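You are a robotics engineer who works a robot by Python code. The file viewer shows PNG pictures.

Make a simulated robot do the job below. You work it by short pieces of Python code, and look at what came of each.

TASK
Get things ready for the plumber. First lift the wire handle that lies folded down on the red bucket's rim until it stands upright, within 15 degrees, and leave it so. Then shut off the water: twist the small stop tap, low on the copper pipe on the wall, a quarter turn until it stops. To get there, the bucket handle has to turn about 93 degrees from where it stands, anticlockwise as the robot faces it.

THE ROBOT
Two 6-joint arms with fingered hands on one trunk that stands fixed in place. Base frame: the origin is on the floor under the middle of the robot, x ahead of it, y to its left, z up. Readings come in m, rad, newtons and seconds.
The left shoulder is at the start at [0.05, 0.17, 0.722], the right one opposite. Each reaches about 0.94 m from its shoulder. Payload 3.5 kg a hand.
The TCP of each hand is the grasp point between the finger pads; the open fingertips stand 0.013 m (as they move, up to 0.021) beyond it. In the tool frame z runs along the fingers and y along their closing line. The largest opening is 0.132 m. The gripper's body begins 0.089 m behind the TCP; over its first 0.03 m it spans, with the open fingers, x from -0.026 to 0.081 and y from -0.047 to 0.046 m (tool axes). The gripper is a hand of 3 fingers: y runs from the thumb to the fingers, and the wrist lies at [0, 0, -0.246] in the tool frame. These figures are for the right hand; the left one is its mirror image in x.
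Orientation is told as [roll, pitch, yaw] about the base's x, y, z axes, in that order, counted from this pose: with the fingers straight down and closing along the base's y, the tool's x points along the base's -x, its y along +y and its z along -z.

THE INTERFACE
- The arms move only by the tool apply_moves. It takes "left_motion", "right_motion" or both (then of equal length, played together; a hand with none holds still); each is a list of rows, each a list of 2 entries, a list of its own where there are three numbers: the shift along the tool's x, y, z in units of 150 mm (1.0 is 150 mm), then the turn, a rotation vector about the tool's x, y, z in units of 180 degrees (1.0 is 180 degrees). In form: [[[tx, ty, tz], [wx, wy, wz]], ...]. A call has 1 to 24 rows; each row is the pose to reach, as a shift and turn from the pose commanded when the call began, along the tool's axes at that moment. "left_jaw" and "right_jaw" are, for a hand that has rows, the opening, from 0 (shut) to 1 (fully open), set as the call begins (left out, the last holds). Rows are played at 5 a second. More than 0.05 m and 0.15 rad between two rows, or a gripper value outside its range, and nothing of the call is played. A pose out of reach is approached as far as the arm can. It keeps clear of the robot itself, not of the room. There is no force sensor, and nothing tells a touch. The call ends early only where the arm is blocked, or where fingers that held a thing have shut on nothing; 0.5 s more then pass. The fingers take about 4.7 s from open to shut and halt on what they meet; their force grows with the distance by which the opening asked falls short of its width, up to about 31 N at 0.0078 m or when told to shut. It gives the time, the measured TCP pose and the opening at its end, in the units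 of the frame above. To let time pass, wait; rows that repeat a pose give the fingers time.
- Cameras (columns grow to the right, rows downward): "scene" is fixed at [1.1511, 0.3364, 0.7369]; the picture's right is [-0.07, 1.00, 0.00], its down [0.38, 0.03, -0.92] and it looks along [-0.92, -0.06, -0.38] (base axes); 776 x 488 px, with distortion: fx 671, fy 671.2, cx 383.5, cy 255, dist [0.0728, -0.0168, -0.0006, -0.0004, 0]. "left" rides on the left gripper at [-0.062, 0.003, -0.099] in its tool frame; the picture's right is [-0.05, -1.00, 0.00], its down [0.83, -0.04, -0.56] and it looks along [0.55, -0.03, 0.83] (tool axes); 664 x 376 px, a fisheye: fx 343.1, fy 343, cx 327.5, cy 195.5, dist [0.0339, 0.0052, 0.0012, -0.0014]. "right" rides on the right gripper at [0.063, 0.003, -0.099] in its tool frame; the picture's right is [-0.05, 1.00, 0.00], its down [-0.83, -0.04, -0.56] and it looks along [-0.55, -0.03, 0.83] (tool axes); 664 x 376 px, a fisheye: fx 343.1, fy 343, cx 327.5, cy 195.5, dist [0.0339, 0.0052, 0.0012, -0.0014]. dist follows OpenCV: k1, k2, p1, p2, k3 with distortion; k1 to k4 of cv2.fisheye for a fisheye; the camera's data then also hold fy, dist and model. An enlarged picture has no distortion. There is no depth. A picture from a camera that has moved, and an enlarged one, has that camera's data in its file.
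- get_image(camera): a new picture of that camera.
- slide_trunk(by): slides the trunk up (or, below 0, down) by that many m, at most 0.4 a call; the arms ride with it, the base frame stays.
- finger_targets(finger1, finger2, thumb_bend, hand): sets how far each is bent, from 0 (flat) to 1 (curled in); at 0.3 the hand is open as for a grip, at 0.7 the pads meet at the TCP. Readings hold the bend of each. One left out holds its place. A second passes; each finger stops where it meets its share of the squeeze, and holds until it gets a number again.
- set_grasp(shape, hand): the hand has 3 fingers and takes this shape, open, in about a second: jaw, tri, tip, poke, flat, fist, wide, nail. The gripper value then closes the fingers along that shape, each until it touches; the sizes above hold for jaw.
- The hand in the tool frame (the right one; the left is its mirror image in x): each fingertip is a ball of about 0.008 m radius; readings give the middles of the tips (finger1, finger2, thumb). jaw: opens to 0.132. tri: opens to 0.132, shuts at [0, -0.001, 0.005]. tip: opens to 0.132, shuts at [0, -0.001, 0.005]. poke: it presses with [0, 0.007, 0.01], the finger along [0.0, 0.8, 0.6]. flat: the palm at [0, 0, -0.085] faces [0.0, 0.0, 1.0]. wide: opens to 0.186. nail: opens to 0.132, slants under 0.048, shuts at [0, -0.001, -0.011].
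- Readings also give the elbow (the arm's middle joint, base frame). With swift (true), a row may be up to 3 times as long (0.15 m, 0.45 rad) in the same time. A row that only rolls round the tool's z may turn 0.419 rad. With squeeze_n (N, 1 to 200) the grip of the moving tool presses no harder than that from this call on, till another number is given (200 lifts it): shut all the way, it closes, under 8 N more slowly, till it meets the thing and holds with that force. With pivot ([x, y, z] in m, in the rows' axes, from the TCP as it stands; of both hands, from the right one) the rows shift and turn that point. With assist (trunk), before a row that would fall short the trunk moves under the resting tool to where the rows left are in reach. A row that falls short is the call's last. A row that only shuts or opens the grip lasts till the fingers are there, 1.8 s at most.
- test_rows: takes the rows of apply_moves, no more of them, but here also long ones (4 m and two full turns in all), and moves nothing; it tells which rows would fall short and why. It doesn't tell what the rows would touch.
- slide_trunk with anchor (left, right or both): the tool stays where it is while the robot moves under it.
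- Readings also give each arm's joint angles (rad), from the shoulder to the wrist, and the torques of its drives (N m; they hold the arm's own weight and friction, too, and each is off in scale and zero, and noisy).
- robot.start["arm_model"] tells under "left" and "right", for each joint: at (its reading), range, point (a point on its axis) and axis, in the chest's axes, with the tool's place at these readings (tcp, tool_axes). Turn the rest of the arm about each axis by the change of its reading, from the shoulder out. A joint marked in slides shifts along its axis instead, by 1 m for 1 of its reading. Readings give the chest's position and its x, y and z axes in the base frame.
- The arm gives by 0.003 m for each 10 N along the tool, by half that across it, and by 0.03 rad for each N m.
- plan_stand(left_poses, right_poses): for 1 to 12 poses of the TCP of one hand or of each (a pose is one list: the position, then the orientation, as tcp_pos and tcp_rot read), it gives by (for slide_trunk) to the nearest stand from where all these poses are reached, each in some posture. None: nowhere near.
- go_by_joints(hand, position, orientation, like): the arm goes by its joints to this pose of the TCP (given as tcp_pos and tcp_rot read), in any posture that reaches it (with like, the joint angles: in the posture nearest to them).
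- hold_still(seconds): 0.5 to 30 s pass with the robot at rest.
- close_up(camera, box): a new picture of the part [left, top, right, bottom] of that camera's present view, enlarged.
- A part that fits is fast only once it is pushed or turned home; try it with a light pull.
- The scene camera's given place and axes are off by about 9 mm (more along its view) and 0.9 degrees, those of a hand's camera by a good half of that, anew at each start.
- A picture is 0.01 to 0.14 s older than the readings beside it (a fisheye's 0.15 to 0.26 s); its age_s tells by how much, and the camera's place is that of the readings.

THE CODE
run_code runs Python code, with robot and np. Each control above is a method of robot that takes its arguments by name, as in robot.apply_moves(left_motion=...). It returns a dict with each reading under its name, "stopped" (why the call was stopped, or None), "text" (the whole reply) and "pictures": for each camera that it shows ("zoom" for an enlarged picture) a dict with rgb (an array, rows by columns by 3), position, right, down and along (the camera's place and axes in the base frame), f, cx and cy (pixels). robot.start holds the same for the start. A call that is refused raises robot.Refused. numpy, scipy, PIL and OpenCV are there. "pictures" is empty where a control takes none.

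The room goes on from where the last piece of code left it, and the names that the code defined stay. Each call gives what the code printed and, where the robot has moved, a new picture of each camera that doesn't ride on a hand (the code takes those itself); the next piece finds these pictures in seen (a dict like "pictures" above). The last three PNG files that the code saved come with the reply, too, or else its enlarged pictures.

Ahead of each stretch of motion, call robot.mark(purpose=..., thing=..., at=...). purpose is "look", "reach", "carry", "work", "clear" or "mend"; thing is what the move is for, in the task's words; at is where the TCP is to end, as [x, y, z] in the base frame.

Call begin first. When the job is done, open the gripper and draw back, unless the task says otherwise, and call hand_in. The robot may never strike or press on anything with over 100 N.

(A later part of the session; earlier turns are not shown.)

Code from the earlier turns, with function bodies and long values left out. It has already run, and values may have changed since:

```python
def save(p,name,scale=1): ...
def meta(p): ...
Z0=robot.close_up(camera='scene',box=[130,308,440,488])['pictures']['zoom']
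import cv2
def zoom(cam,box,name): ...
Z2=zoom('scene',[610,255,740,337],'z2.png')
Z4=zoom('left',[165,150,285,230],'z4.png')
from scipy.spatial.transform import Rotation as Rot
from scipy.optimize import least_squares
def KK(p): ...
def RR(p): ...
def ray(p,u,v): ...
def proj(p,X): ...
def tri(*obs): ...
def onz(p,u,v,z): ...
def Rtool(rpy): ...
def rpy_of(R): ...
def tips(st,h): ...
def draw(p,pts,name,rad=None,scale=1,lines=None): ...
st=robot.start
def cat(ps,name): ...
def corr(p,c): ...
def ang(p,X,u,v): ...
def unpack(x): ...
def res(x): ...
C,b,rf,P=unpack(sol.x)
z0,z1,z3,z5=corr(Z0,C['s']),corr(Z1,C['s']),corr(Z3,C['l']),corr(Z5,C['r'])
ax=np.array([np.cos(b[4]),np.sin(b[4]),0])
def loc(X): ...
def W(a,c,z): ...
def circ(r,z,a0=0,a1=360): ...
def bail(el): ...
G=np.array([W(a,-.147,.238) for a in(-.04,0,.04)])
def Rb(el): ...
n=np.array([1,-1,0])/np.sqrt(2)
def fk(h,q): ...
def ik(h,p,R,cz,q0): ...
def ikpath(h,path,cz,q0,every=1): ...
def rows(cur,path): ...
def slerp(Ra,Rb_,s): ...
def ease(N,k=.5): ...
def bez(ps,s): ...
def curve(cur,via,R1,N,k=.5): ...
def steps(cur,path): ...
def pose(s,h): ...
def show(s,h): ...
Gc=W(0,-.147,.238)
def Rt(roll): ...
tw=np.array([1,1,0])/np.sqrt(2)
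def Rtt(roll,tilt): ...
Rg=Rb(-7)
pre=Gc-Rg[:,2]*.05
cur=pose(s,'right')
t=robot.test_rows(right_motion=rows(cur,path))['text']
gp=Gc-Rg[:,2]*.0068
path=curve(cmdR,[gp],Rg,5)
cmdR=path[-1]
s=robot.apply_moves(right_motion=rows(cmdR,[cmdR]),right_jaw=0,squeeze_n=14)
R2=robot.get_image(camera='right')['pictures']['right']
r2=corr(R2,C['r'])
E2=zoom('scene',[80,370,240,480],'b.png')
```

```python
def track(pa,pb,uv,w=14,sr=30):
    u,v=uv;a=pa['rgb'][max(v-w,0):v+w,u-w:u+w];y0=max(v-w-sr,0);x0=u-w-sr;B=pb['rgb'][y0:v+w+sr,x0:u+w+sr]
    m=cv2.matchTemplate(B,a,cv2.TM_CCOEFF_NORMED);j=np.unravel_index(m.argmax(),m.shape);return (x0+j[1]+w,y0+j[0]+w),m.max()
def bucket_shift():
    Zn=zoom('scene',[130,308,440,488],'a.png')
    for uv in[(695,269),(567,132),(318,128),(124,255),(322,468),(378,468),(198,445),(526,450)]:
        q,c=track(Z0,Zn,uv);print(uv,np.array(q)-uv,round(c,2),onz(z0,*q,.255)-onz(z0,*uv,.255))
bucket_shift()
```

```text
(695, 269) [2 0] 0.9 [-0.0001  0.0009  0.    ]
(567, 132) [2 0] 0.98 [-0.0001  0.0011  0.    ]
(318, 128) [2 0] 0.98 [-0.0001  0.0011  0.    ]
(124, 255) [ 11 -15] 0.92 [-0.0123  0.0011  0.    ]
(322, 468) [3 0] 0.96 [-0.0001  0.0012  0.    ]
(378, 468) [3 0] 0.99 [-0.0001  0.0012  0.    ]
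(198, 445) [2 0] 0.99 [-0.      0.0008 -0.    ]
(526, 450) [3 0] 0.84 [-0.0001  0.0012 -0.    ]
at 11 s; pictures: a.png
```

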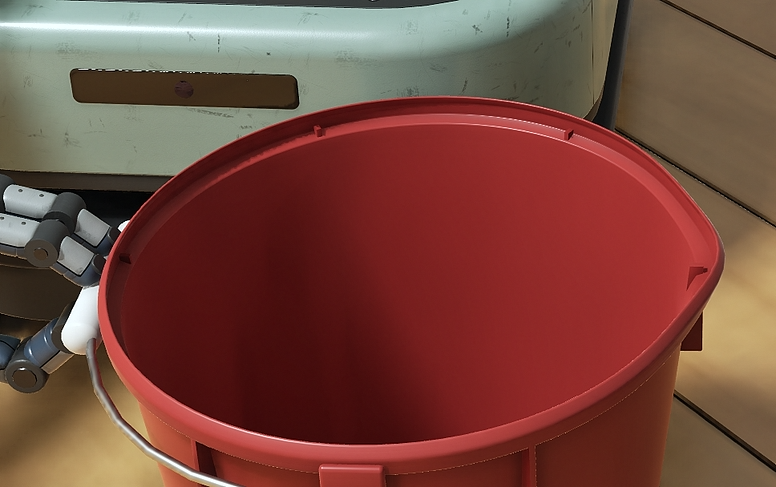

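```python
H=W(0,.0005,.2452)
def about(cur,c,a,deg):
    Q=Rot.from_rotvec(np.array(a)*np.radians(deg)).as_matrix();return (c+Q@(cur[0]-c),Q@cur[1])
path=[about(cmdR,H,-ax,93*e) for e in ease(22,.6)]
print(steps(cmdR,path),path[-1][0]);t=robot.test_rows(right_motion=rows(cmdR,path))['text'];print(t)
if 'every row' in t:
    robot.mark(purpose='work',thing='bucket handle',at=list(map(float,path[-1][0])))
    s=robot.apply_moves(right_motion=rows(cmdR,path));cmdR=path[-1];show(s,'right')
    R3=robot.get_image(camera='right')['pictures']['right'];r3=corr(R3,C['r'])
    draw(r3,tips(s,'right'),'a.png',.0085,2,[circ(.141,.26,-120,120),bail(90)[:40]])
    E3=zoom('scene',[70,190,520,488],'b.png');draw(corr(E3,C['s']),tips(s,'right'),'b.png',.008,1.8,[circ(.141,.26),bail(90)])
```

```text
(np.float64(0.014780761716676865), 0.09573085051979434) [0.4967 0.1785 0.3997]
every row is in reach
right fingertips at the last pose, as now bent (base frame): [[0.484, 0.194, 0.397], [0.508, 0.194, 0.397], [0.497, 0.163, 0.396]]
None {'time_s': 15.6, 'right_tcp_pos': [0.4965, 0.1796, 0.4019], 'right_tcp_rot': [0.071, -0.003, 0.03], 'right_grip_width': 0.0133, 'right_shape': 'jaw', 'right_bend': [0.66, 0.66, 0.66], 'right_fingertips': [[0.0122, 0.0152, 0.005], [-0.0119, 0.0152, 0.0042], [0.0002, -0.0146, 0.0036]], 'right_joint angles': [-0.637, 1.803, 0.0, 0.15, 0.059, -1.761, -0.953], 'right_joint torques': [-0.42, 11.61, -1.47, 8.26, -0.23, 0.26, 0.02], 'right_elbow': [0.4224, 0.104, 0.6262], "right joints allow a turn about the tool's z of": [3.84, -1.92], 'chest position': [0.0003, -0.0004, 0.5168]}
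at 16 s; pictures: scene, a.png, b.png
```

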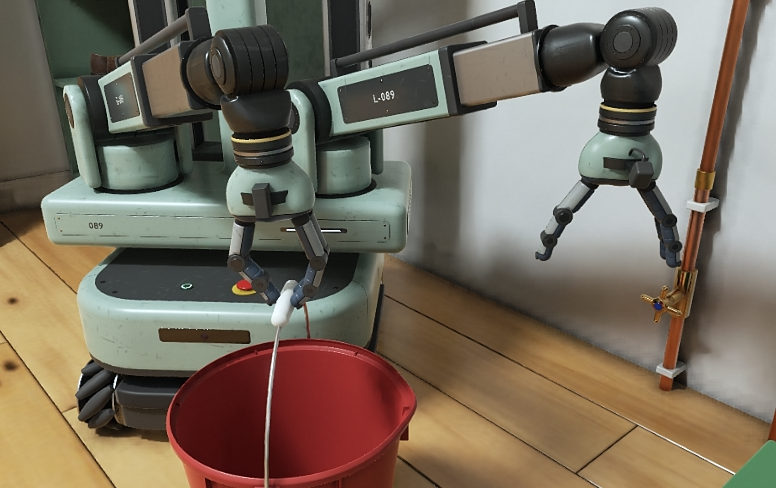

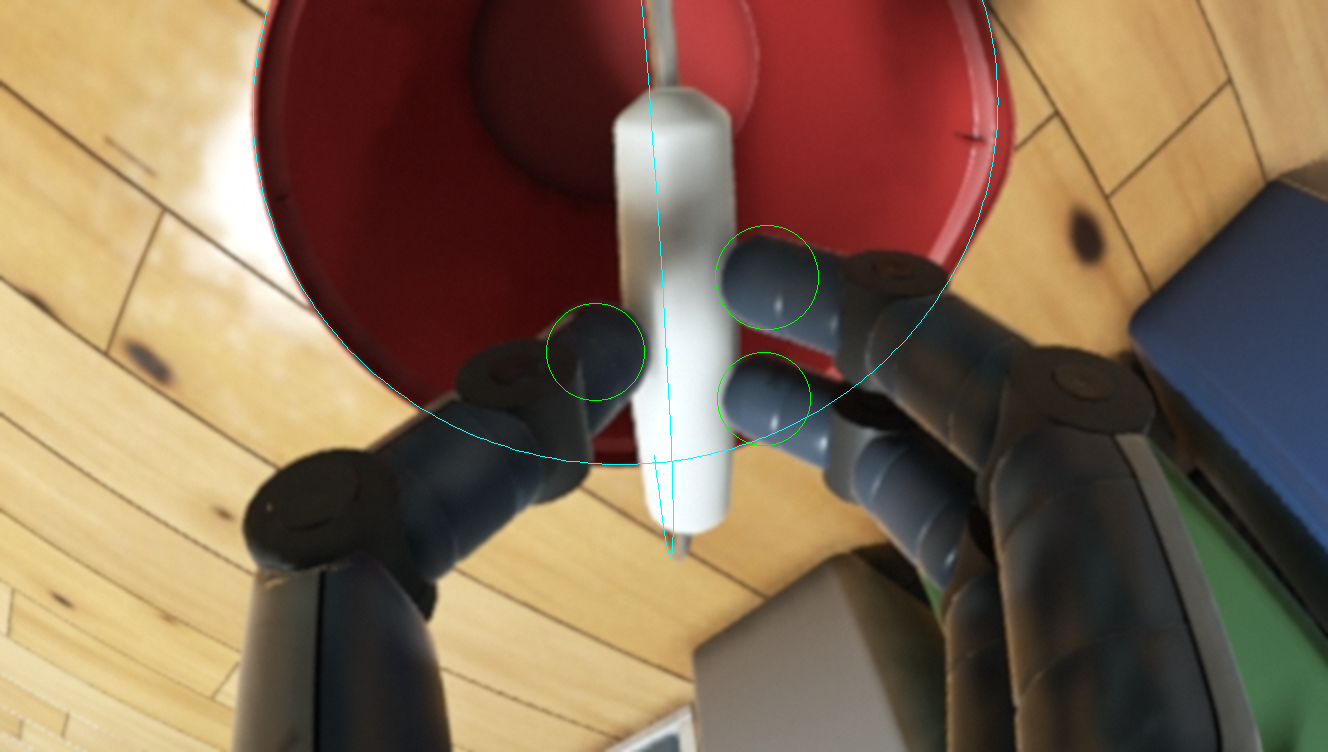

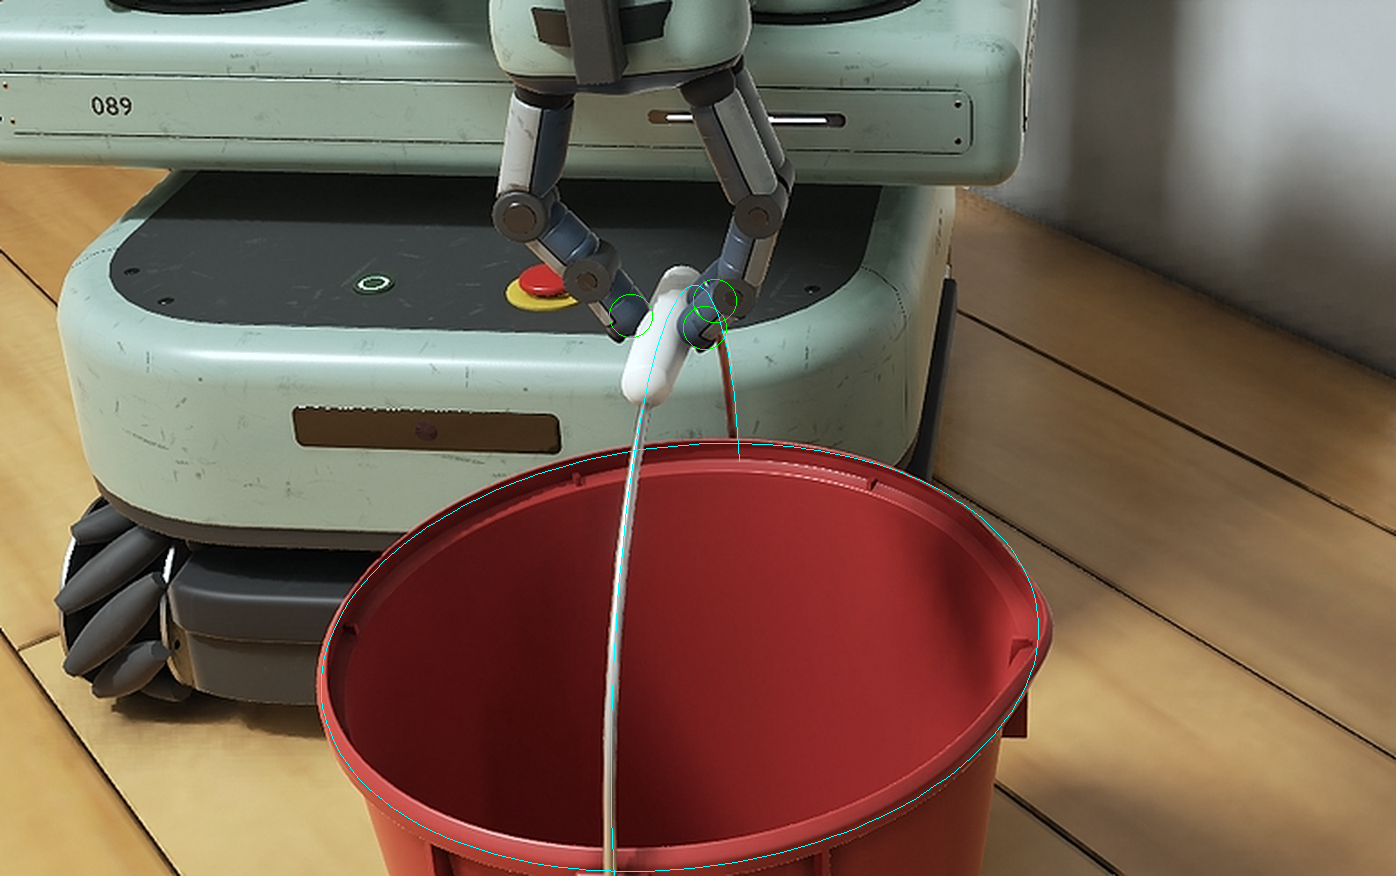

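```python
up=cmdR[0]+[-.01,-.03,.11]
path=[(cmdR[0]+[0,0,dz],cmdR[1]) for dz in(0,0,.001)]
path+=curve(path[-1],[cmdR[0]+[0,0,.04],cmdR[0]+[0,0,.08],up],cmdR[1],8,.8)
robot.mark(purpose='clear',thing='bucket handle',at=list(map(float,up)))
s=robot.apply_moves(right_motion=rows(cmdR,path),right_jaw=.55);cmdR=path[-1];show(s,'right')
E3=zoom('scene',[70,190,520,488],'b.png');draw(corr(E3,C['s']),None,'b.png',.008,1.5,[circ(.141,.26),bail(75),bail(105)])
show(s,'left');cmdL=pose(s,'left')
def Rth(roll,tv,th): return Rot.from_euler('z',np.radians(th)).as_matrix()@Rtt(roll,tv)
for th in(-30,-20,-10,0,10,20,30):
    out=[]
    for tv in(4,8,11,14,17,20):
        t=robot.test_rows(left_motion=rows(cmdL,[(P['cap'],Rth(141,tv,th))]))['text'].split('\n')[0]
        out.append('ok' if 'every row' in t else t.split('short by ')[1][:5])
    print(th,out,np.round(ik('left',P['cap'],Rth(141,14,th),.5167,[1,.94,0,.13,-1.7,-1.39,1]),2))
```

```text
None {'time_s': 19.4, 'right_tcp_pos': [0.4859, 0.1487, 0.5097], 'right_tcp_rot': [0.073, -0.002, 0.031], 'right_grip_width': 0.0721, 'right_shape': 'jaw', 'right_bend': [0.48, 0.48, 0.48], 'right_fingertips': [[0.0122, 0.0441, 0.0053], [-0.0124, 0.0445, 0.0049], [-0.0001, -0.0446, 0.0039]], 'right_joint angles': [-0.604, 1.997, 0.0, 0.161, 0.066, -1.955, -0.972], 'right_joint torques': [-0.32, 12.45, -1.54, 15.04, -0.06, -0.03, 0.0], 'right_elbow': [0.4111, 0.0807, 0.713], "right joints allow a turn about the tool's z of": [3.84, -1.92], 'chest position': [0.0003, -0.0004, 0.5167]}
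None {'time_s': 19.4, 'left_tcp_pos': [0.3788, 0.5532, 0.4081], 'left_tcp_rot': [-0.002, -0.001, 0.0], 'left_grip_width': 0.1322, 'left_shape': 'jaw', 'left_bend': [0.3, 0.3, 0.3], 'left_fingertips': [[-0.0116, 0.0742, 0.0046], [0.0117, 0.0734, 0.0056], [0.0001, -0.0747, 0.0046]], 'left_joint angles': [0.862, 1.84, 0.0, 0.103, 0.0, -1.84, 0.709], 'left_joint torques': [-0.31, 12.57, -1.1, 5.82, 0.03, 0.01, -0.12], 'left_elbow': [0.3164, 0.4809, 0.6262], 'chest position': [0.0003, -0.0004, 0.5167]}
-30 ['0.206', '0.203', '0.198', '0.195', '0.188', '0.186'] [ 1.2   0.93 -0.    0.01 -2.02 -0.69  1.41]
-20 ['0.058', '0.123', '0.123', '0.123', '0.116', '0.116'] [ 1.12  0.97 -0.    0.03 -1.76 -0.88  1.27]
-10 ['0.045', '0.035', '0.028', '0.02 ', '0.011', 'ok'] [ 1.06  1.01  0.    0.06 -1.59 -1.06  1.19]
0 ['0.032', '0.022', '0.014', '0.005', 'ok', 'ok'] [ 1.03  1.05 -0.    0.1  -1.47 -1.24  1.16]
10 ['0.018', '0.007', 'ok', 'ok', 'ok', 'ok'] [ 1.01  1.09 -0.    0.13 -1.38 -1.41  1.14]
20 ['ok', 'ok', 'ok', 'ok', 'ok', 'ok'] [ 1.02  1.12  0.    0.17 -1.3  -1.57  1.15]
30 ['ok', 'ok', 'ok', 'ok', 'ok', 'ok'] [ 1.03  1.15  0.    0.21 -1.23 -1.71  1.16]
at 19 s; pictures: scene, b.png
```

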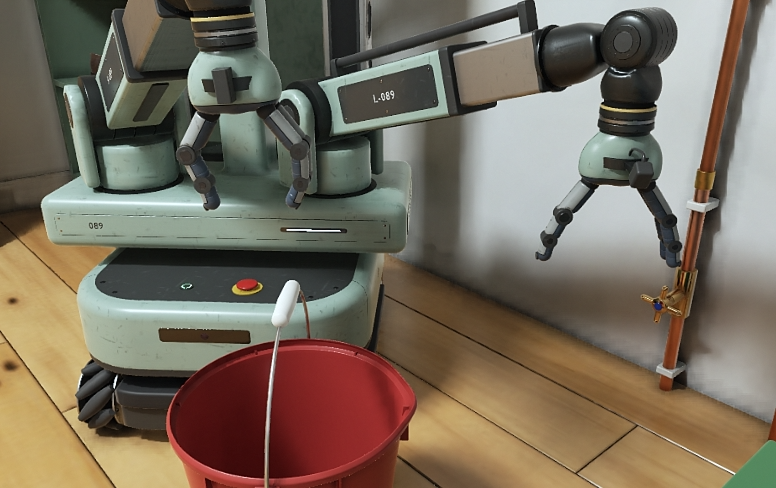

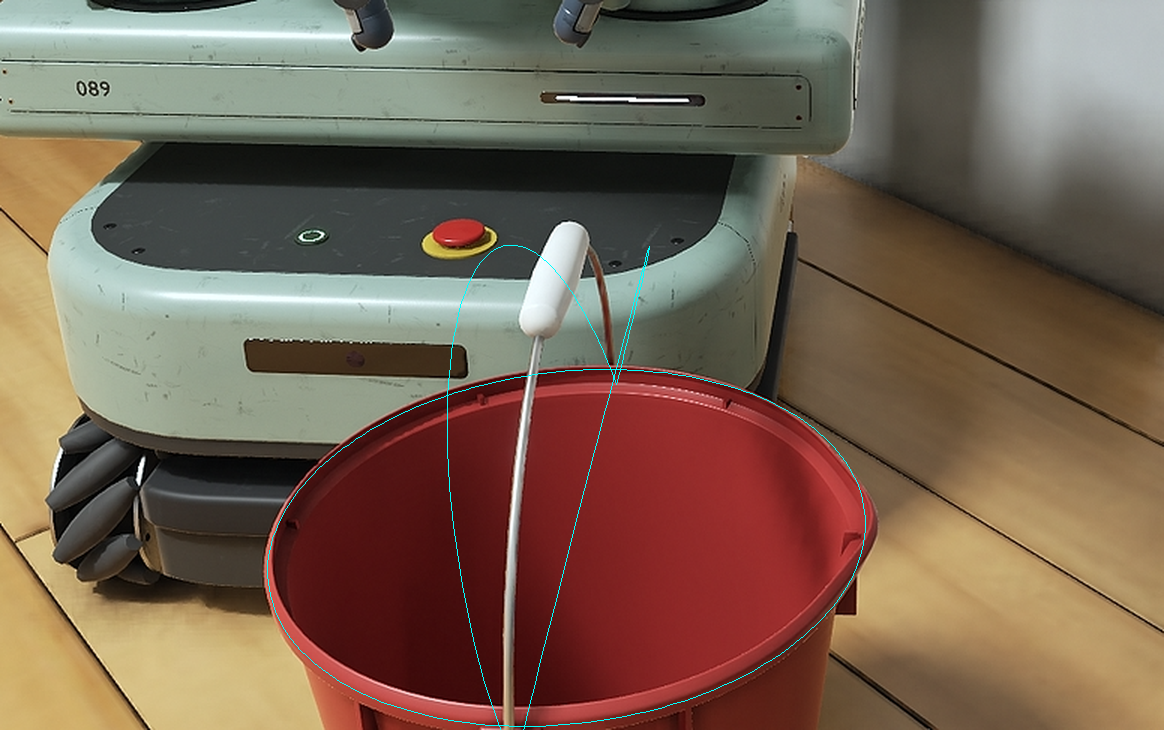

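```python
UP=np.array([0,0,1.])
def Rc(roll,th,psi):
    u=UP*np.cos(np.radians(psi))+tw*np.sin(np.radians(psi))
    return Rot.from_rotvec(np.cross(n,u)*np.radians(th)).as_matrix()@Rt(roll)
hub=(P['top']+P['bot']+P['lft']+P['rgt'])/4;print(hub,(P['cap']-hub)@n)
for th,psi in[(17,-4),(18,-8),(19,-10),(19,-13),(20,-14),(21,-16),(22,-18)]:
    R=Rc(141,th,psi);g=(hub+n*.003+R[:,1]*.004,R)
    path=[(g[0]-R[:,2]*.06,R),g]+[about(g,hub,-n,a) for a in(30,60,80,85,90,95,100,105)]
    print(th,psi,robot.test_rows(left_motion=rows(cmdL,path))['text'].split('\n')[0][:150])
```

```text
[0.1071 0.7263 0.2007] 0.0075916494232738385
17 -4 left hand would fall short: row 5, 6, 7, 8, 9, 10 (row 5: the arm would meet the robot's body; short by 0.001 m and 0.157 rad; no clear posture reache
18 -8 left hand would fall short: row 6, 7, 8, 9, 10 (row 6: the arm would meet the robot's body; short by 0.001 m and 0.14 rad; no clear posture reaches th
19 -10 left hand would fall short: row 7, 8, 9, 10 (row 7: the arm would meet the robot's body; short by 0.001 m and 0.14 rad; no clear posture reaches the l
19 -13 left hand would fall short: row 7, 8, 9, 10 (row 7: the arm would meet the robot's body; short by 0.001 m and 0.087 rad; no clear posture reaches the 
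20 -14 left hand would fall short: row 8, 9, 10 (row 8: the arm would meet the robot's body; short by 0.0 m and 0.105 rad; no clear posture reaches the last 
21 -16 left hand would fall short: row 9, 10 (row 9: the arm would meet the robot's body; short by 0.0 m and 0.122 rad; no clear posture reaches the last pos
22 -18 left hand would fall short: row 10 (row 10: the arm would meet the robot's body; short by 0.001 m and 0.122 rad; no clear posture reaches the last pos
at 19 s; pictures: scene
```

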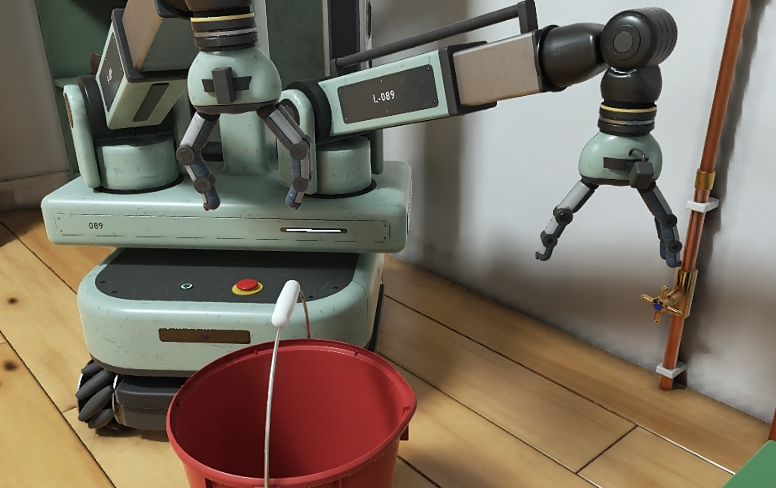

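```python
for th,psi in[(15,-4),(16,-10),(17,-14),(18,-18),(19,-20),(20,-22),(21,-24),(22,-27),(23,-30),(25,-34)]:
    R=Rc(141,th,psi);g=(hub+n*.003+R[:,1]*.004,R)
    path=[(g[0]-R[:,2]*.06,R),g]+[about(g,hub,-n,a) for a in(30,60,80,85,90,95,100,105)]
    print(th,psi,robot.test_rows(left_motion=rows(cmdL,path))['text'].split('\n')[0][:130])
```

```text
15 -4 left hand would fall short: row 5, 6, 7, 8, 9, 10 (row 5: the arm would meet the robot's body; short by 0.002 m and 0.384 rad; no 
16 -10 left hand would fall short: row 5, 6, 7, 8, 9, 10 (row 5: the arm would meet the robot's body; short by 0.001 m and 0.14 rad; no c
17 -14 left hand would fall short: row 6, 7, 8, 9, 10 (row 6: the arm would meet the robot's body; short by 0.001 m and 0.105 rad; no cle
18 -18 left hand would fall short: row 7, 8, 9, 10 (row 7: the arm would meet the robot's body; short by 0.0 m and 0.07 rad; no clear pos
19 -20 left hand would fall short: row 8, 9, 10 (row 8: the arm would meet the robot's body; short by 0.0 m and 0.052 rad; no clear postu
20 -22 left hand would fall short: row 9, 10 (row 9: the arm would meet the robot's body; short by 0.0 m and 0.052 rad; no clear posture 
21 -24 left hand would fall short: row 10 (row 10: the arm would meet the robot's body; short by 0.001 m and 0.07 rad; no clear posture r
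22 -27 every row is in reach
23 -30 every row is in reach
25 -34 left hand would fall short: row 1, 2 (row 1: joint 3 at its end (1 is at the shoulder); short by 0.11 m and 0.419 rad; another pos
at 19 s; pictures: scene
```

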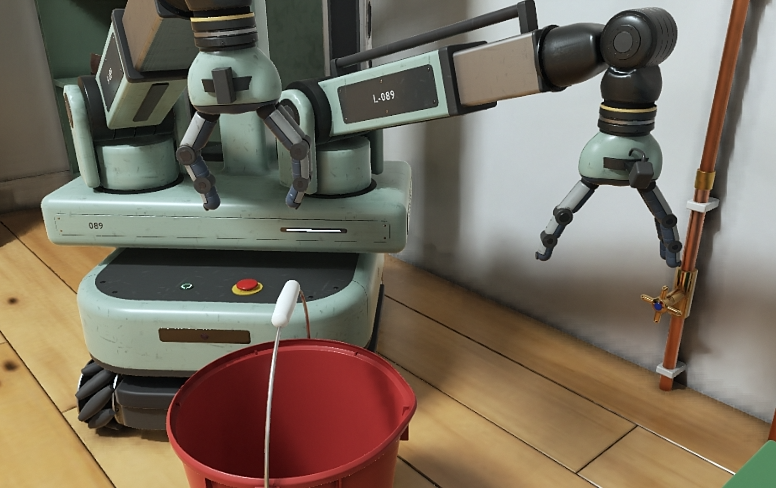

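```python
RL=Rc(141,21,-26);g=(hub+n*.003+RL[:,1]*.004,RL)
preL=g[0]-RL[:,2]*.055
path=curve(cmdL,[cmdL[0]+[-.05,.05,-.06],preL-RL[:,2]*.07+[0,.01,0],preL],RL,16)
print(steps(cmdL,path));ikpath('left',path,.5167,s['left_joint angles'],3)
t=robot.test_rows(left_motion=rows(cmdL,path+[g]+[about(g,hub,-n,a) for a in(20,40,60,80,90,100)]))['text'];print(t)
if 'every row' in t:
    robot.mark(purpose='reach',thing='stop tap',at=list(map(float,g[0])))
    s=robot.apply_moves(left_motion=rows(cmdL,path),left_jaw=.062/.132);cmdL=path[-1];show(s,'left');print(cmdL[0],rpy_of(cmdL[1]))
    sL1=s
    L1=robot.get_image(camera='left')['pictures']['left'];l1=corr(L1,C['l'])
    TP=np.array([P[k] for k in('cap','top','rgt','bot','lft')])
    draw(l1,np.r_[TP,tips(s,'left')],'a.png',.005,2)
    E4=zoom('scene',[560,235,740,345],'b.png');draw(corr(E4,C['s']),tips(s,'left'),'b.png',.008,1.5)
```

```text
(np.float64(0.030124766188264974), 0.09856192174856697)
0 [0.373 0.559 0.401] [ 0.86  1.82 -0.    0.1  -0.04 -1.82  0.69] 
3 [0.338 0.582 0.367] [ 0.84  1.75 -0.    0.08 -0.25 -1.71  0.65] 
6 [0.278 0.611 0.318] [ 0.85  1.6  -0.    0.04 -0.52 -1.52  0.64] 
9 [0.212 0.64  0.268] [ 0.88  1.39  0.    0.02 -0.83 -1.29  0.75] 
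12 [0.163 0.666 0.235] [ 0.93  1.18 -0.    0.02 -1.17 -1.15  0.96] 
15 [0.141 0.684 0.221] [ 0.96  1.07  0.    0.03 -1.43 -1.12  1.12] 
every row is in reach
left fingertips at the last pose, as now bent (base frame): [[0.121, 0.747, 0.128], [0.129, 0.767, 0.14], [0.085, 0.698, 0.265]]
None {'time_s': 23.9, 'left_tcp_pos': [0.1395, 0.6837, 0.2219], 'left_tcp_rot': [1.092, 0.806, 0.257], 'left_grip_width': 0.0622, 'left_shape': 'jaw', 'left_bend': [0.51, 0.51, 0.51], 'left_fingertips': [[-0.0124, 0.0395, 0.0063], [0.0125, 0.0388, 0.0063], [-0.0002, -0.0406, 0.0038]], 'left_joint angles': [0.962, 1.072, 0.0, 0.03, -1.431, -1.121, 1.115], 'left_joint torques': [-0.14, 10.76, -0.96, -10.32, -0.74, -0.43, -0.06], 'left_elbow': [0.2244, 0.4214, 0.3506], "left joints allow a turn about the tool's z of": [4.014, -1.745], 'chest position': [0.0003, -0.0004, 0.5167]}
[0.1414 0.6842 0.2208] [1.0889 0.8023 0.259 ]
at 24 s; pictures: scene, a.png, b.png
```

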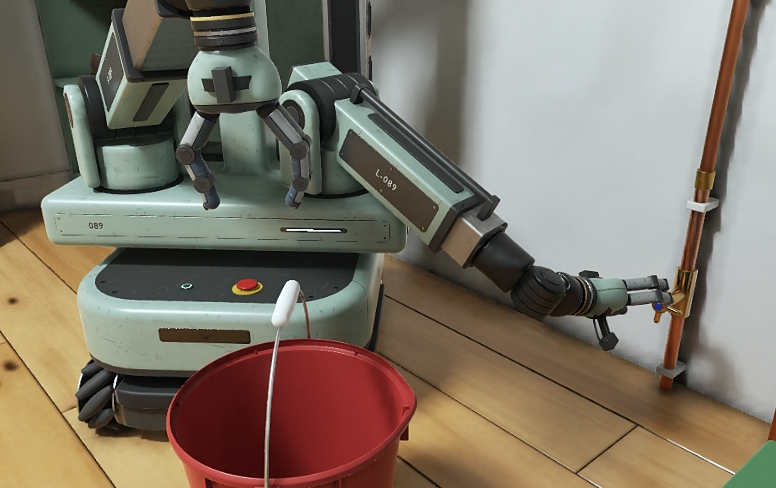

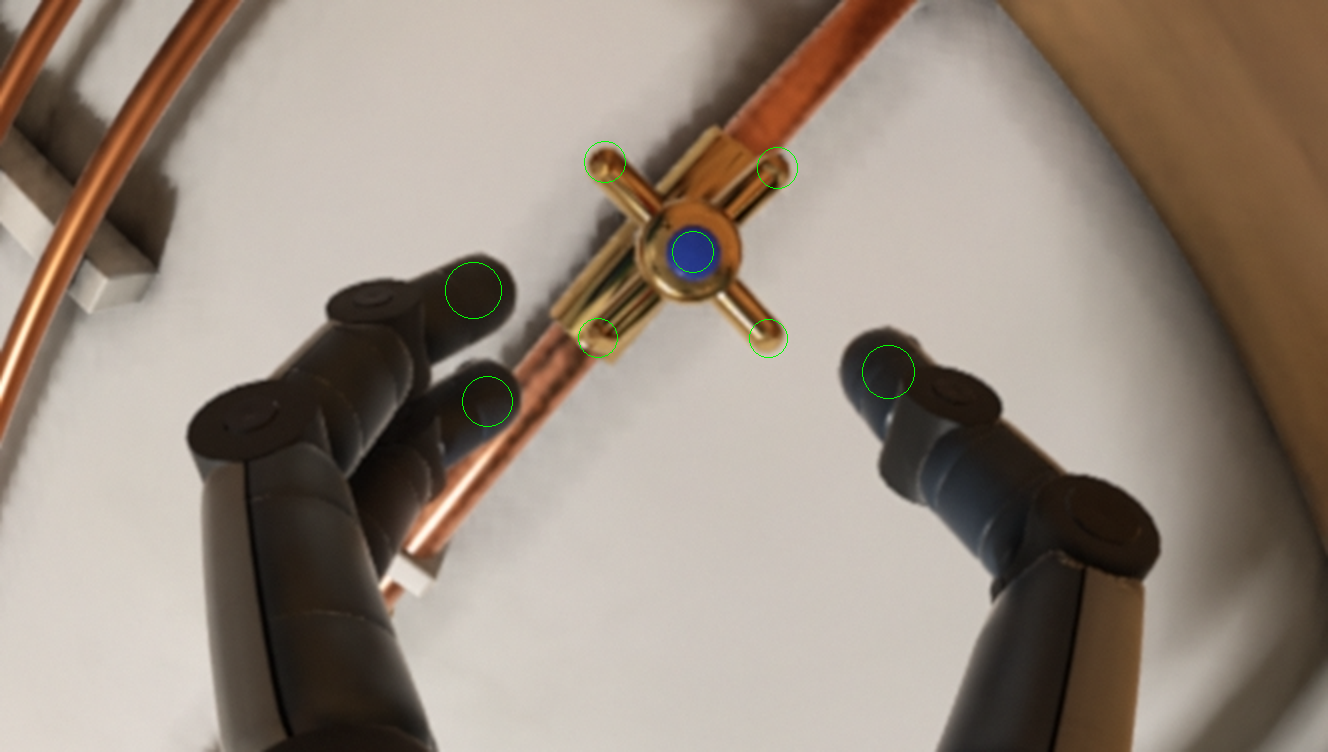

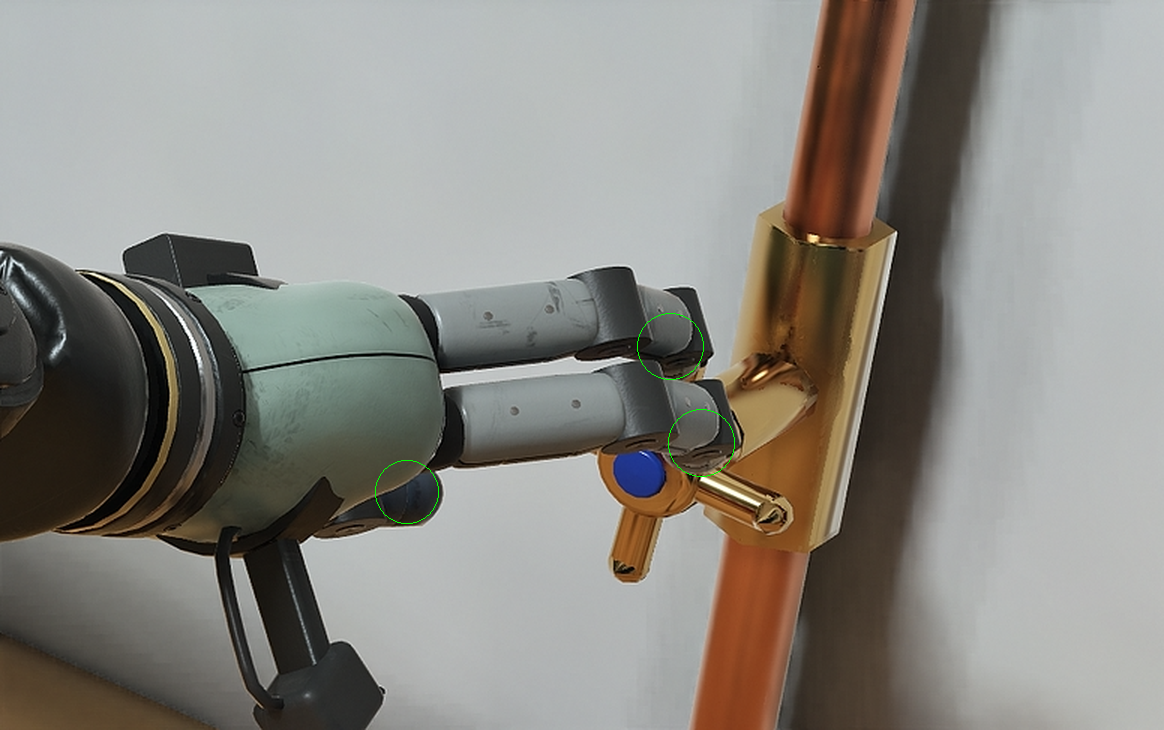

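```python
T1=zoom('left',[265,45,425,205],'a.png');t1=corr(T1,C['l'])
print(proj(t1,TP))
```

```text
[[329.3387 355.6966]
 [147.1065 523.3698]
 [157.2061 171.515 ]
 [500.1323 181.4818]
 [475.7414 523.7544]]
at 24 s; pictures: a.png
```

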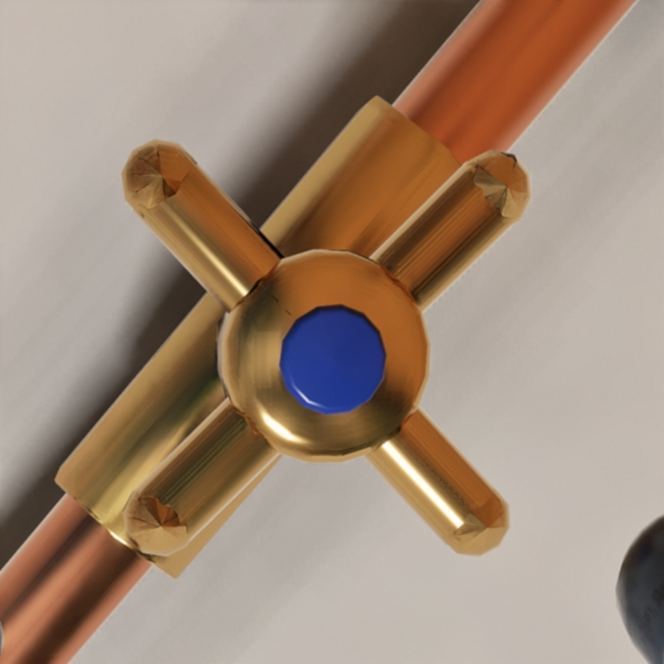

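```python
def clock(a): a=np.radians(a);return UP*np.cos(a)+tw*np.sin(a)
z2,z4=corr(Z2,C['s']),corr(Z4,C['l'])
obs=[(z2,[(334,200),(413,343),(282,388),(207,249),(291,304)],.0015),(z4,[(336,359),(294,261),(391,279),(428,376),(377,305)],.0015),(t1,[(156,522),(157,174),(493,186),(475,522),(333,360)],.003)]
def tapm(x): return [x[:3]+x[4]*clock(x[3]+90*k) for k in range(4)]+[x[:3]+n*x[5]]
def f(x): return np.concatenate([ang(p,X,*uv)/w for p,uvs,w in obs for X,uv in zip(tapm(x),uvs)])
so=least_squares(f,np.r_[hub,6,.031,.008],x_scale=[.01,.01,.01,10,.01,.01]);print(so.x,so.cost)
hub=so.x[:3];a0=so.x[3];RS=so.x[4]
def seat(p,R,a=a0):
    out=[]
    for nm,x,sg,z in(('drive',-.012,1,.0062),('trail',.012,1,.0062),('thumb',0,-1,.0035)):
        for y in np.arange(.045,.005,-.0002):
            best=(1,)
            for u in np.linspace(0,.02,11):
                X=p+R@np.array([x,sg*(y+u*.6),z-u*.8])-hub
                for k in range(4):
                    d=clock(a+90*k);r=np.clip(X@d,0,RS);best=min(best,(np.linalg.norm(X-r*d)-.0123,'spoke%d'%k,round(r,4),round(-X@n,4),u))
                rr=np.linalg.norm(X-(X@n)*n);best=min(best,(np.hypot(max(rr-.013,0),max(abs(X@n)-.007,0))-.008,'hub',0,round(-X@n,4),u))
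            if best[0]<0: out.append((nm,round(float(y),4),best[1])+tuple(map(float,best[2:])));break
    return out
for roll,dx,dn in[(141,0,.003),(141,.002,.003),(137,0,.003),(137,.001,.003),(137,.002,.002),(133,0,.003)]:
    R=Rc(roll,21,-26);p=hub+n*dn+R[:,1]*.004+clock(roll+180)*dx
    print(roll,dx,dn,seat(p,R))
```

```text
[0.1067 0.7265 0.2007 5.3367 0.0311 0.0082] 2.334920896484135
141 0 0.003 [('drive', 0.028, 'spoke1', 0.0311, 0.0012, 0.0), ('trail', 0.0188, 'spoke0', 0.0256, 0.0046, 0.006), ('thumb', 0.0246, 'hub', 0.0, -0.0014, 0.0)]
141 0.002 0.003 [('drive', 0.026, 'spoke1', 0.0294, 0.001, 0.0), ('trail', 0.0206, 'spoke0', 0.0283, 0.0048, 0.006), ('thumb', 0.0246, 'hub', 0.0, -0.0014, 0.0)]
137 0 0.003 [('drive', 0.0252, 'spoke1', 0.0294, 0.0017, 0.0), ('trail', 0.021, 'spoke0', 0.0292, 0.004, 0.008), ('thumb', 0.0246, 'hub', 0.0, -0.0019, 0.0)]
137 0.001 0.003 [('drive', 0.0244, 'spoke1', 0.0281, 0.0017, 0.0), ('trail', 0.0222, 'spoke0', 0.0307, 0.0042, 0.008), ('thumb', 0.0246, 'hub', 0.0, -0.0019, 0.0)]
137 0.002 0.002 [('drive', 0.0232, 'spoke1', 0.0266, 0.0025, 0.0), ('trail', 0.0226, 'spoke0', 0.0311, 0.0052, 0.008), ('thumb', 0.0246, 'hub', 0.0, -0.0009, 0.0)]
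133 0 0.003 [('drive', 0.0228, 'spoke1', 0.027, 0.0022, 0.0), ('trail', 0.0238, 'spoke0', 0.0311, 0.005, 0.008), ('thumb', 0.0246, 'hub', 0.0, -0.0024, 0.0)]
at 24 s; pictures: none, as the robot has not moved
```

```python
RL=Rc(138,21,-26);g=(hub+n*.002+RL[:,1]*.0035+clock(318)*.0015,RL);print(seat(*g))
path=curve(cmdL,[g[0]],RL,6)
t=robot.test_rows(left_motion=rows(cmdL,path+[about(g,hub,-n,a) for a in(20,40,60,80,90,95,100)]))['text'];print(t)
if 'every row' in t:
    robot.mark(purpose='reach',thing='stop tap',at=list(map(float,g[0])))
    s=robot.apply_moves(left_motion=rows(cmdL,path));cmdL=path[-1];show(s,'left');print(cmdL[0],rpy_of(cmdL[1]))
    if s['stopped'] is None:
        s=robot.apply_moves(left_motion=rows(cmdL,[cmdL]),left_jaw=0,squeeze_n=22);show(s,'left');sG=s
    L2=robot.get_image(camera='left')['pictures']['left'];l2=corr(L2,C['l'])
    draw(l2,np.r_[np.array(tapm(so.x)),tips(s,'left')],'a.png',.0045,2)
    print([( round(float((X-hub)@n),4),round(float(np.linalg.norm(np.cross(X-hub,n))),4)) for X in tips(s,'left')])
    E5=zoom('scene',[600,255,730,337],'b.png')
```

```text
[('drive', 0.0248, 'spoke1', 0.0279, 0.0024, 0.0), ('trail', 0.022, 'spoke0', 0.0304, 0.0049, 0.008), ('thumb', 0.0242, 'hub', 0.0, -0.0008, 0.0)]
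every row is in reach
left fingertips at the last pose, as now bent (base frame): [[0.111, 0.737, 0.161], [0.119, 0.757, 0.173], [0.094, 0.712, 0.234]]
None {'time_s': 25.8, 'left_tcp_pos': [0.1059, 0.7269, 0.2057], 'left_tcp_rot': [1.115, 0.757, 0.297], 'left_grip_width': 0.0622, 'left_shape': 'jaw', 'left_bend': [0.51, 0.51, 0.51], 'left_fingertips': [[-0.0124, 0.0395, 0.0063], [0.0125, 0.0388, 0.0063], [-0.0002, -0.0406, 0.0038]], 'left_joint angles': [1.086, 1.063, 0.0, 0.054, -1.485, -1.018, 1.166], 'left_joint torques': [0.6, 11.61, -0.83, -10.58, -0.72, -0.22, -0.17], 'left_elbow': [0.2031, 0.4588, 0.3332], "left joints allow a turn about the tool's z of": [4.189, -1.745], 'chest position': [0.0003, -0.0004, 0.5167]}
[0.109  0.7265 0.2041] [1.1124 0.7556 0.2924]
None {'time_s': 27.9, 'left_tcp_pos': [0.1069, 0.7255, 0.2059], 'left_tcp_rot': [1.11, 0.754, 0.296], 'left_grip_width': 0.0259, 'left_shape': 'jaw', 'left_bend': [0.64, 0.62, 0.62], 'left_fingertips': [[-0.0123, 0.0194, 0.0049], [0.0114, 0.0218, 0.0053], [0.0004, -0.0221, 0.0042]], 'left_joint angles': [1.087, 1.063, 0.0, 0.054, -1.48, -1.016, 1.164], 'left_joint torques': [-0.47, 13.12, -0.79, -12.91, -1.27, -0.55, -0.19], 'left_elbow': [0.2013, 0.4593, 0.3354], "left joints allow a turn about the tool's z of": [4.189, -1.745], 'chest position': [0.0003, -0.0003, 0.5167]}
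[(-0.0015, 0.024), (-0.0102, 0.0271), (-0.0009, 0.0197)]
at 28 s; pictures: scene, a.png, b.png
```

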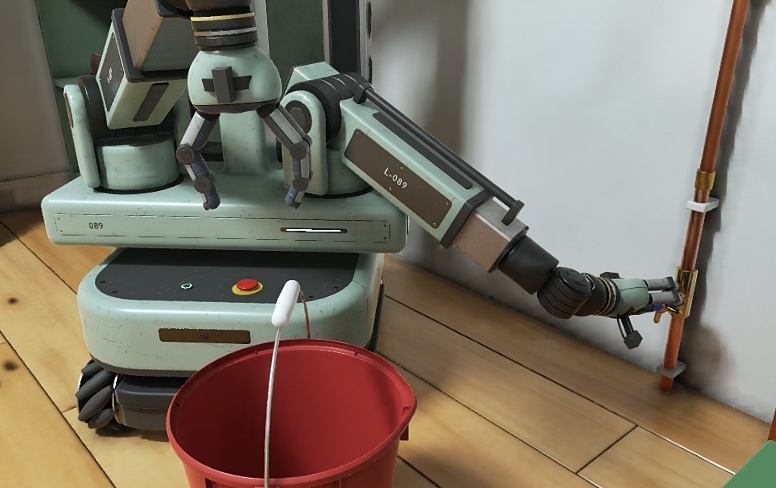

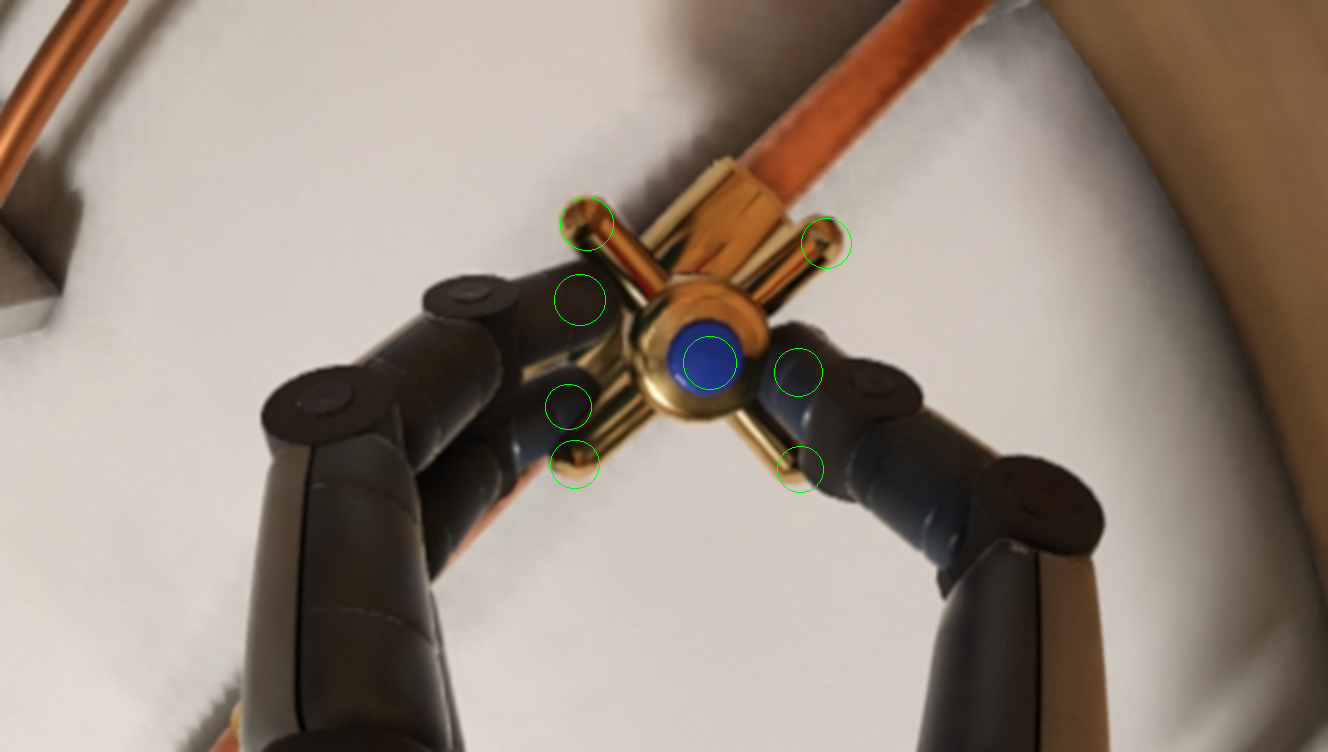

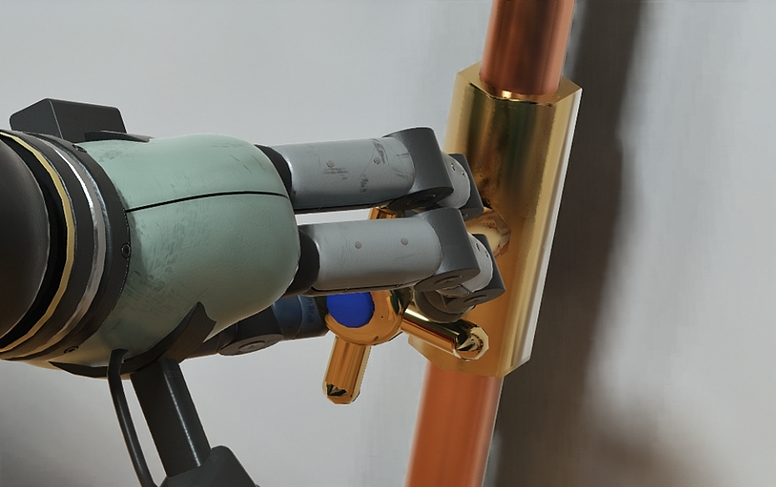

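```python
robot.mark(purpose='work',thing='stop tap',at=list(map(float,about(g,hub,-n,92)[0])))
path=[about(g,hub,-n,a) for a in(3,7,11,15)]
s=robot.apply_moves(left_motion=rows(cmdL,path));cmdL=path[-1];show(s,'left');print(cmdL[0],rpy_of(cmdL[1]))
def handturn(s): return np.degrees(Rot.from_matrix(pose(s,'left')[1]@pose(sG,'left')[1].T).as_rotvec()@-n)
def look(a,name='a.png'):
    l=corr(robot.get_image(camera='left')['pictures']['left'],C['l']);x=so.x.copy();x[3]+=a
    draw(l,np.r_[np.array(tapm(x)),tips(s,'left')],name,.0045,2);print('hand turn',handturn(s));return l
l3=look(15)
```

```text
None {'time_s': 29.1, 'left_tcp_pos': [0.1079, 0.7267, 0.2048], 'left_tcp_rot': [0.906, 0.964, 0.14], 'left_grip_width': 0.0261, 'left_shape': 'jaw', 'left_bend': [0.63, 0.62, 0.62], 'left_fingertips': [[-0.0119, 0.0202, 0.0045], [0.0115, 0.0211, 0.005], [0.0004, -0.0221, 0.0042]], 'left_joint angles': [1.072, 1.096, 0.0, 0.07, -1.388, -1.101, 0.864], 'left_joint torques': [-1.09, 10.01, -0.74, -12.61, -0.9, -0.56, -0.51], 'left_elbow': [0.219, 0.4736, 0.3395], "left joints allow a turn about the tool's z of": [3.84, -2.094], 'chest position': [0.0003, -0.0003, 0.5167]}
[0.1096 0.7271 0.2036] [0.8919 0.9761 0.1231]
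hand turn 14.207922049118373
at 29 s; pictures: scene, a.png
```

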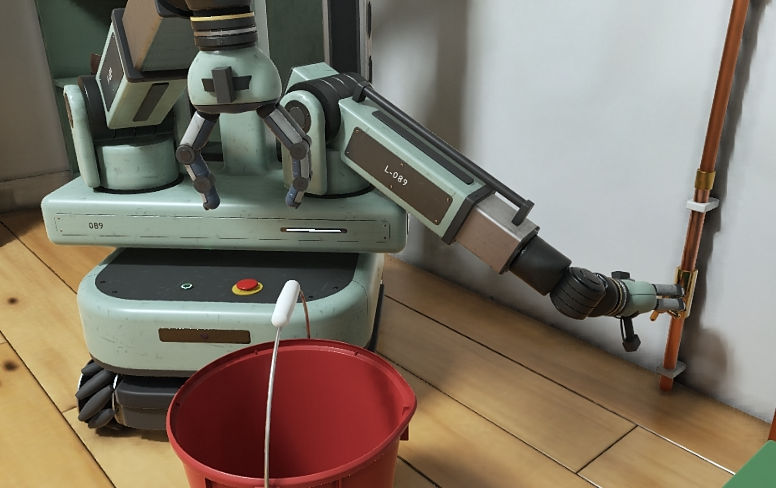

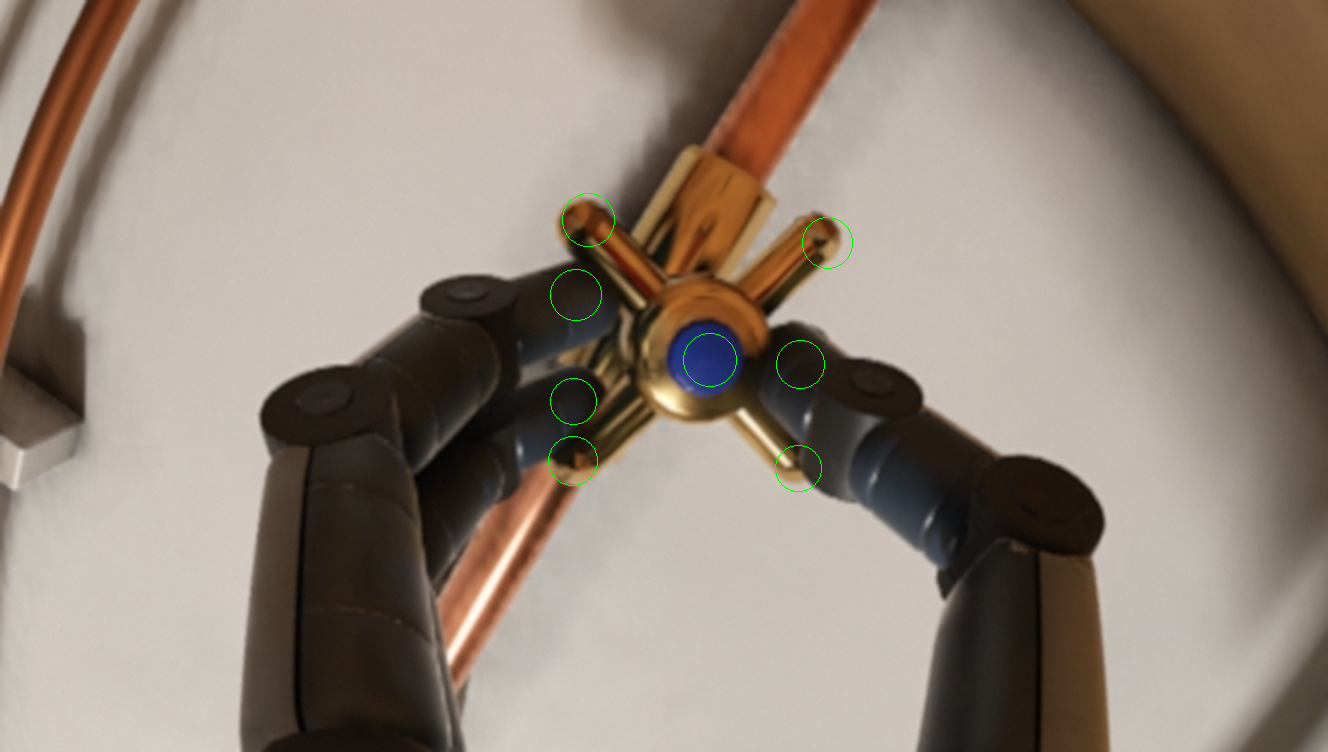

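```python
path=[about(g,hub,-n,15+77*e) for e in ease(16,.5)]
print(steps(cmdL,path))
s=robot.apply_moves(left_motion=rows(cmdL,path));cmdL=path[-1];show(s,'left');print(cmdL[0],rpy_of(cmdL[1]))
l4=look(90)
T2=zoom('left',[262,82,442,262],'b.png');t2=corr(T2,C['l'])
E6=zoom('scene',[610,255,740,337],'c.png')
```

```text
(np.float64(0.0003941656671151035), 0.10466436136898605)
None {'time_s': 32.7, 'left_tcp_pos': [0.1105, 0.7289, 0.2024], 'left_tcp_rot': [-1.366, 0.696, -1.887], 'left_grip_width': 0.0265, 'left_shape': 'jaw', 'left_bend': [0.62, 0.63, 0.62], 'left_fingertips': [[-0.0122, 0.0218, 0.0045], [0.0123, 0.02, 0.0053], [0.0, -0.0202, 0.0046]], 'left_joint angles': [1.019, 1.093, 0.0, 0.182, -1.386, -1.592, -0.377], 'left_joint torques': [1.02, 9.89, -0.39, -14.86, -0.46, -1.61, -1.19], 'left_elbow': [0.2836, 0.5499, 0.289], "left joints allow a turn about the tool's z of": [2.618, -3.316], 'chest position': [0.0003, -0.0004, 0.5167]}
[0.1102 0.7277 0.199 ] [-1.3845  0.6647 -1.9032]
hand turn 90.06238551791414
at 33 s; pictures: scene, a.png, b.png, c.png
```

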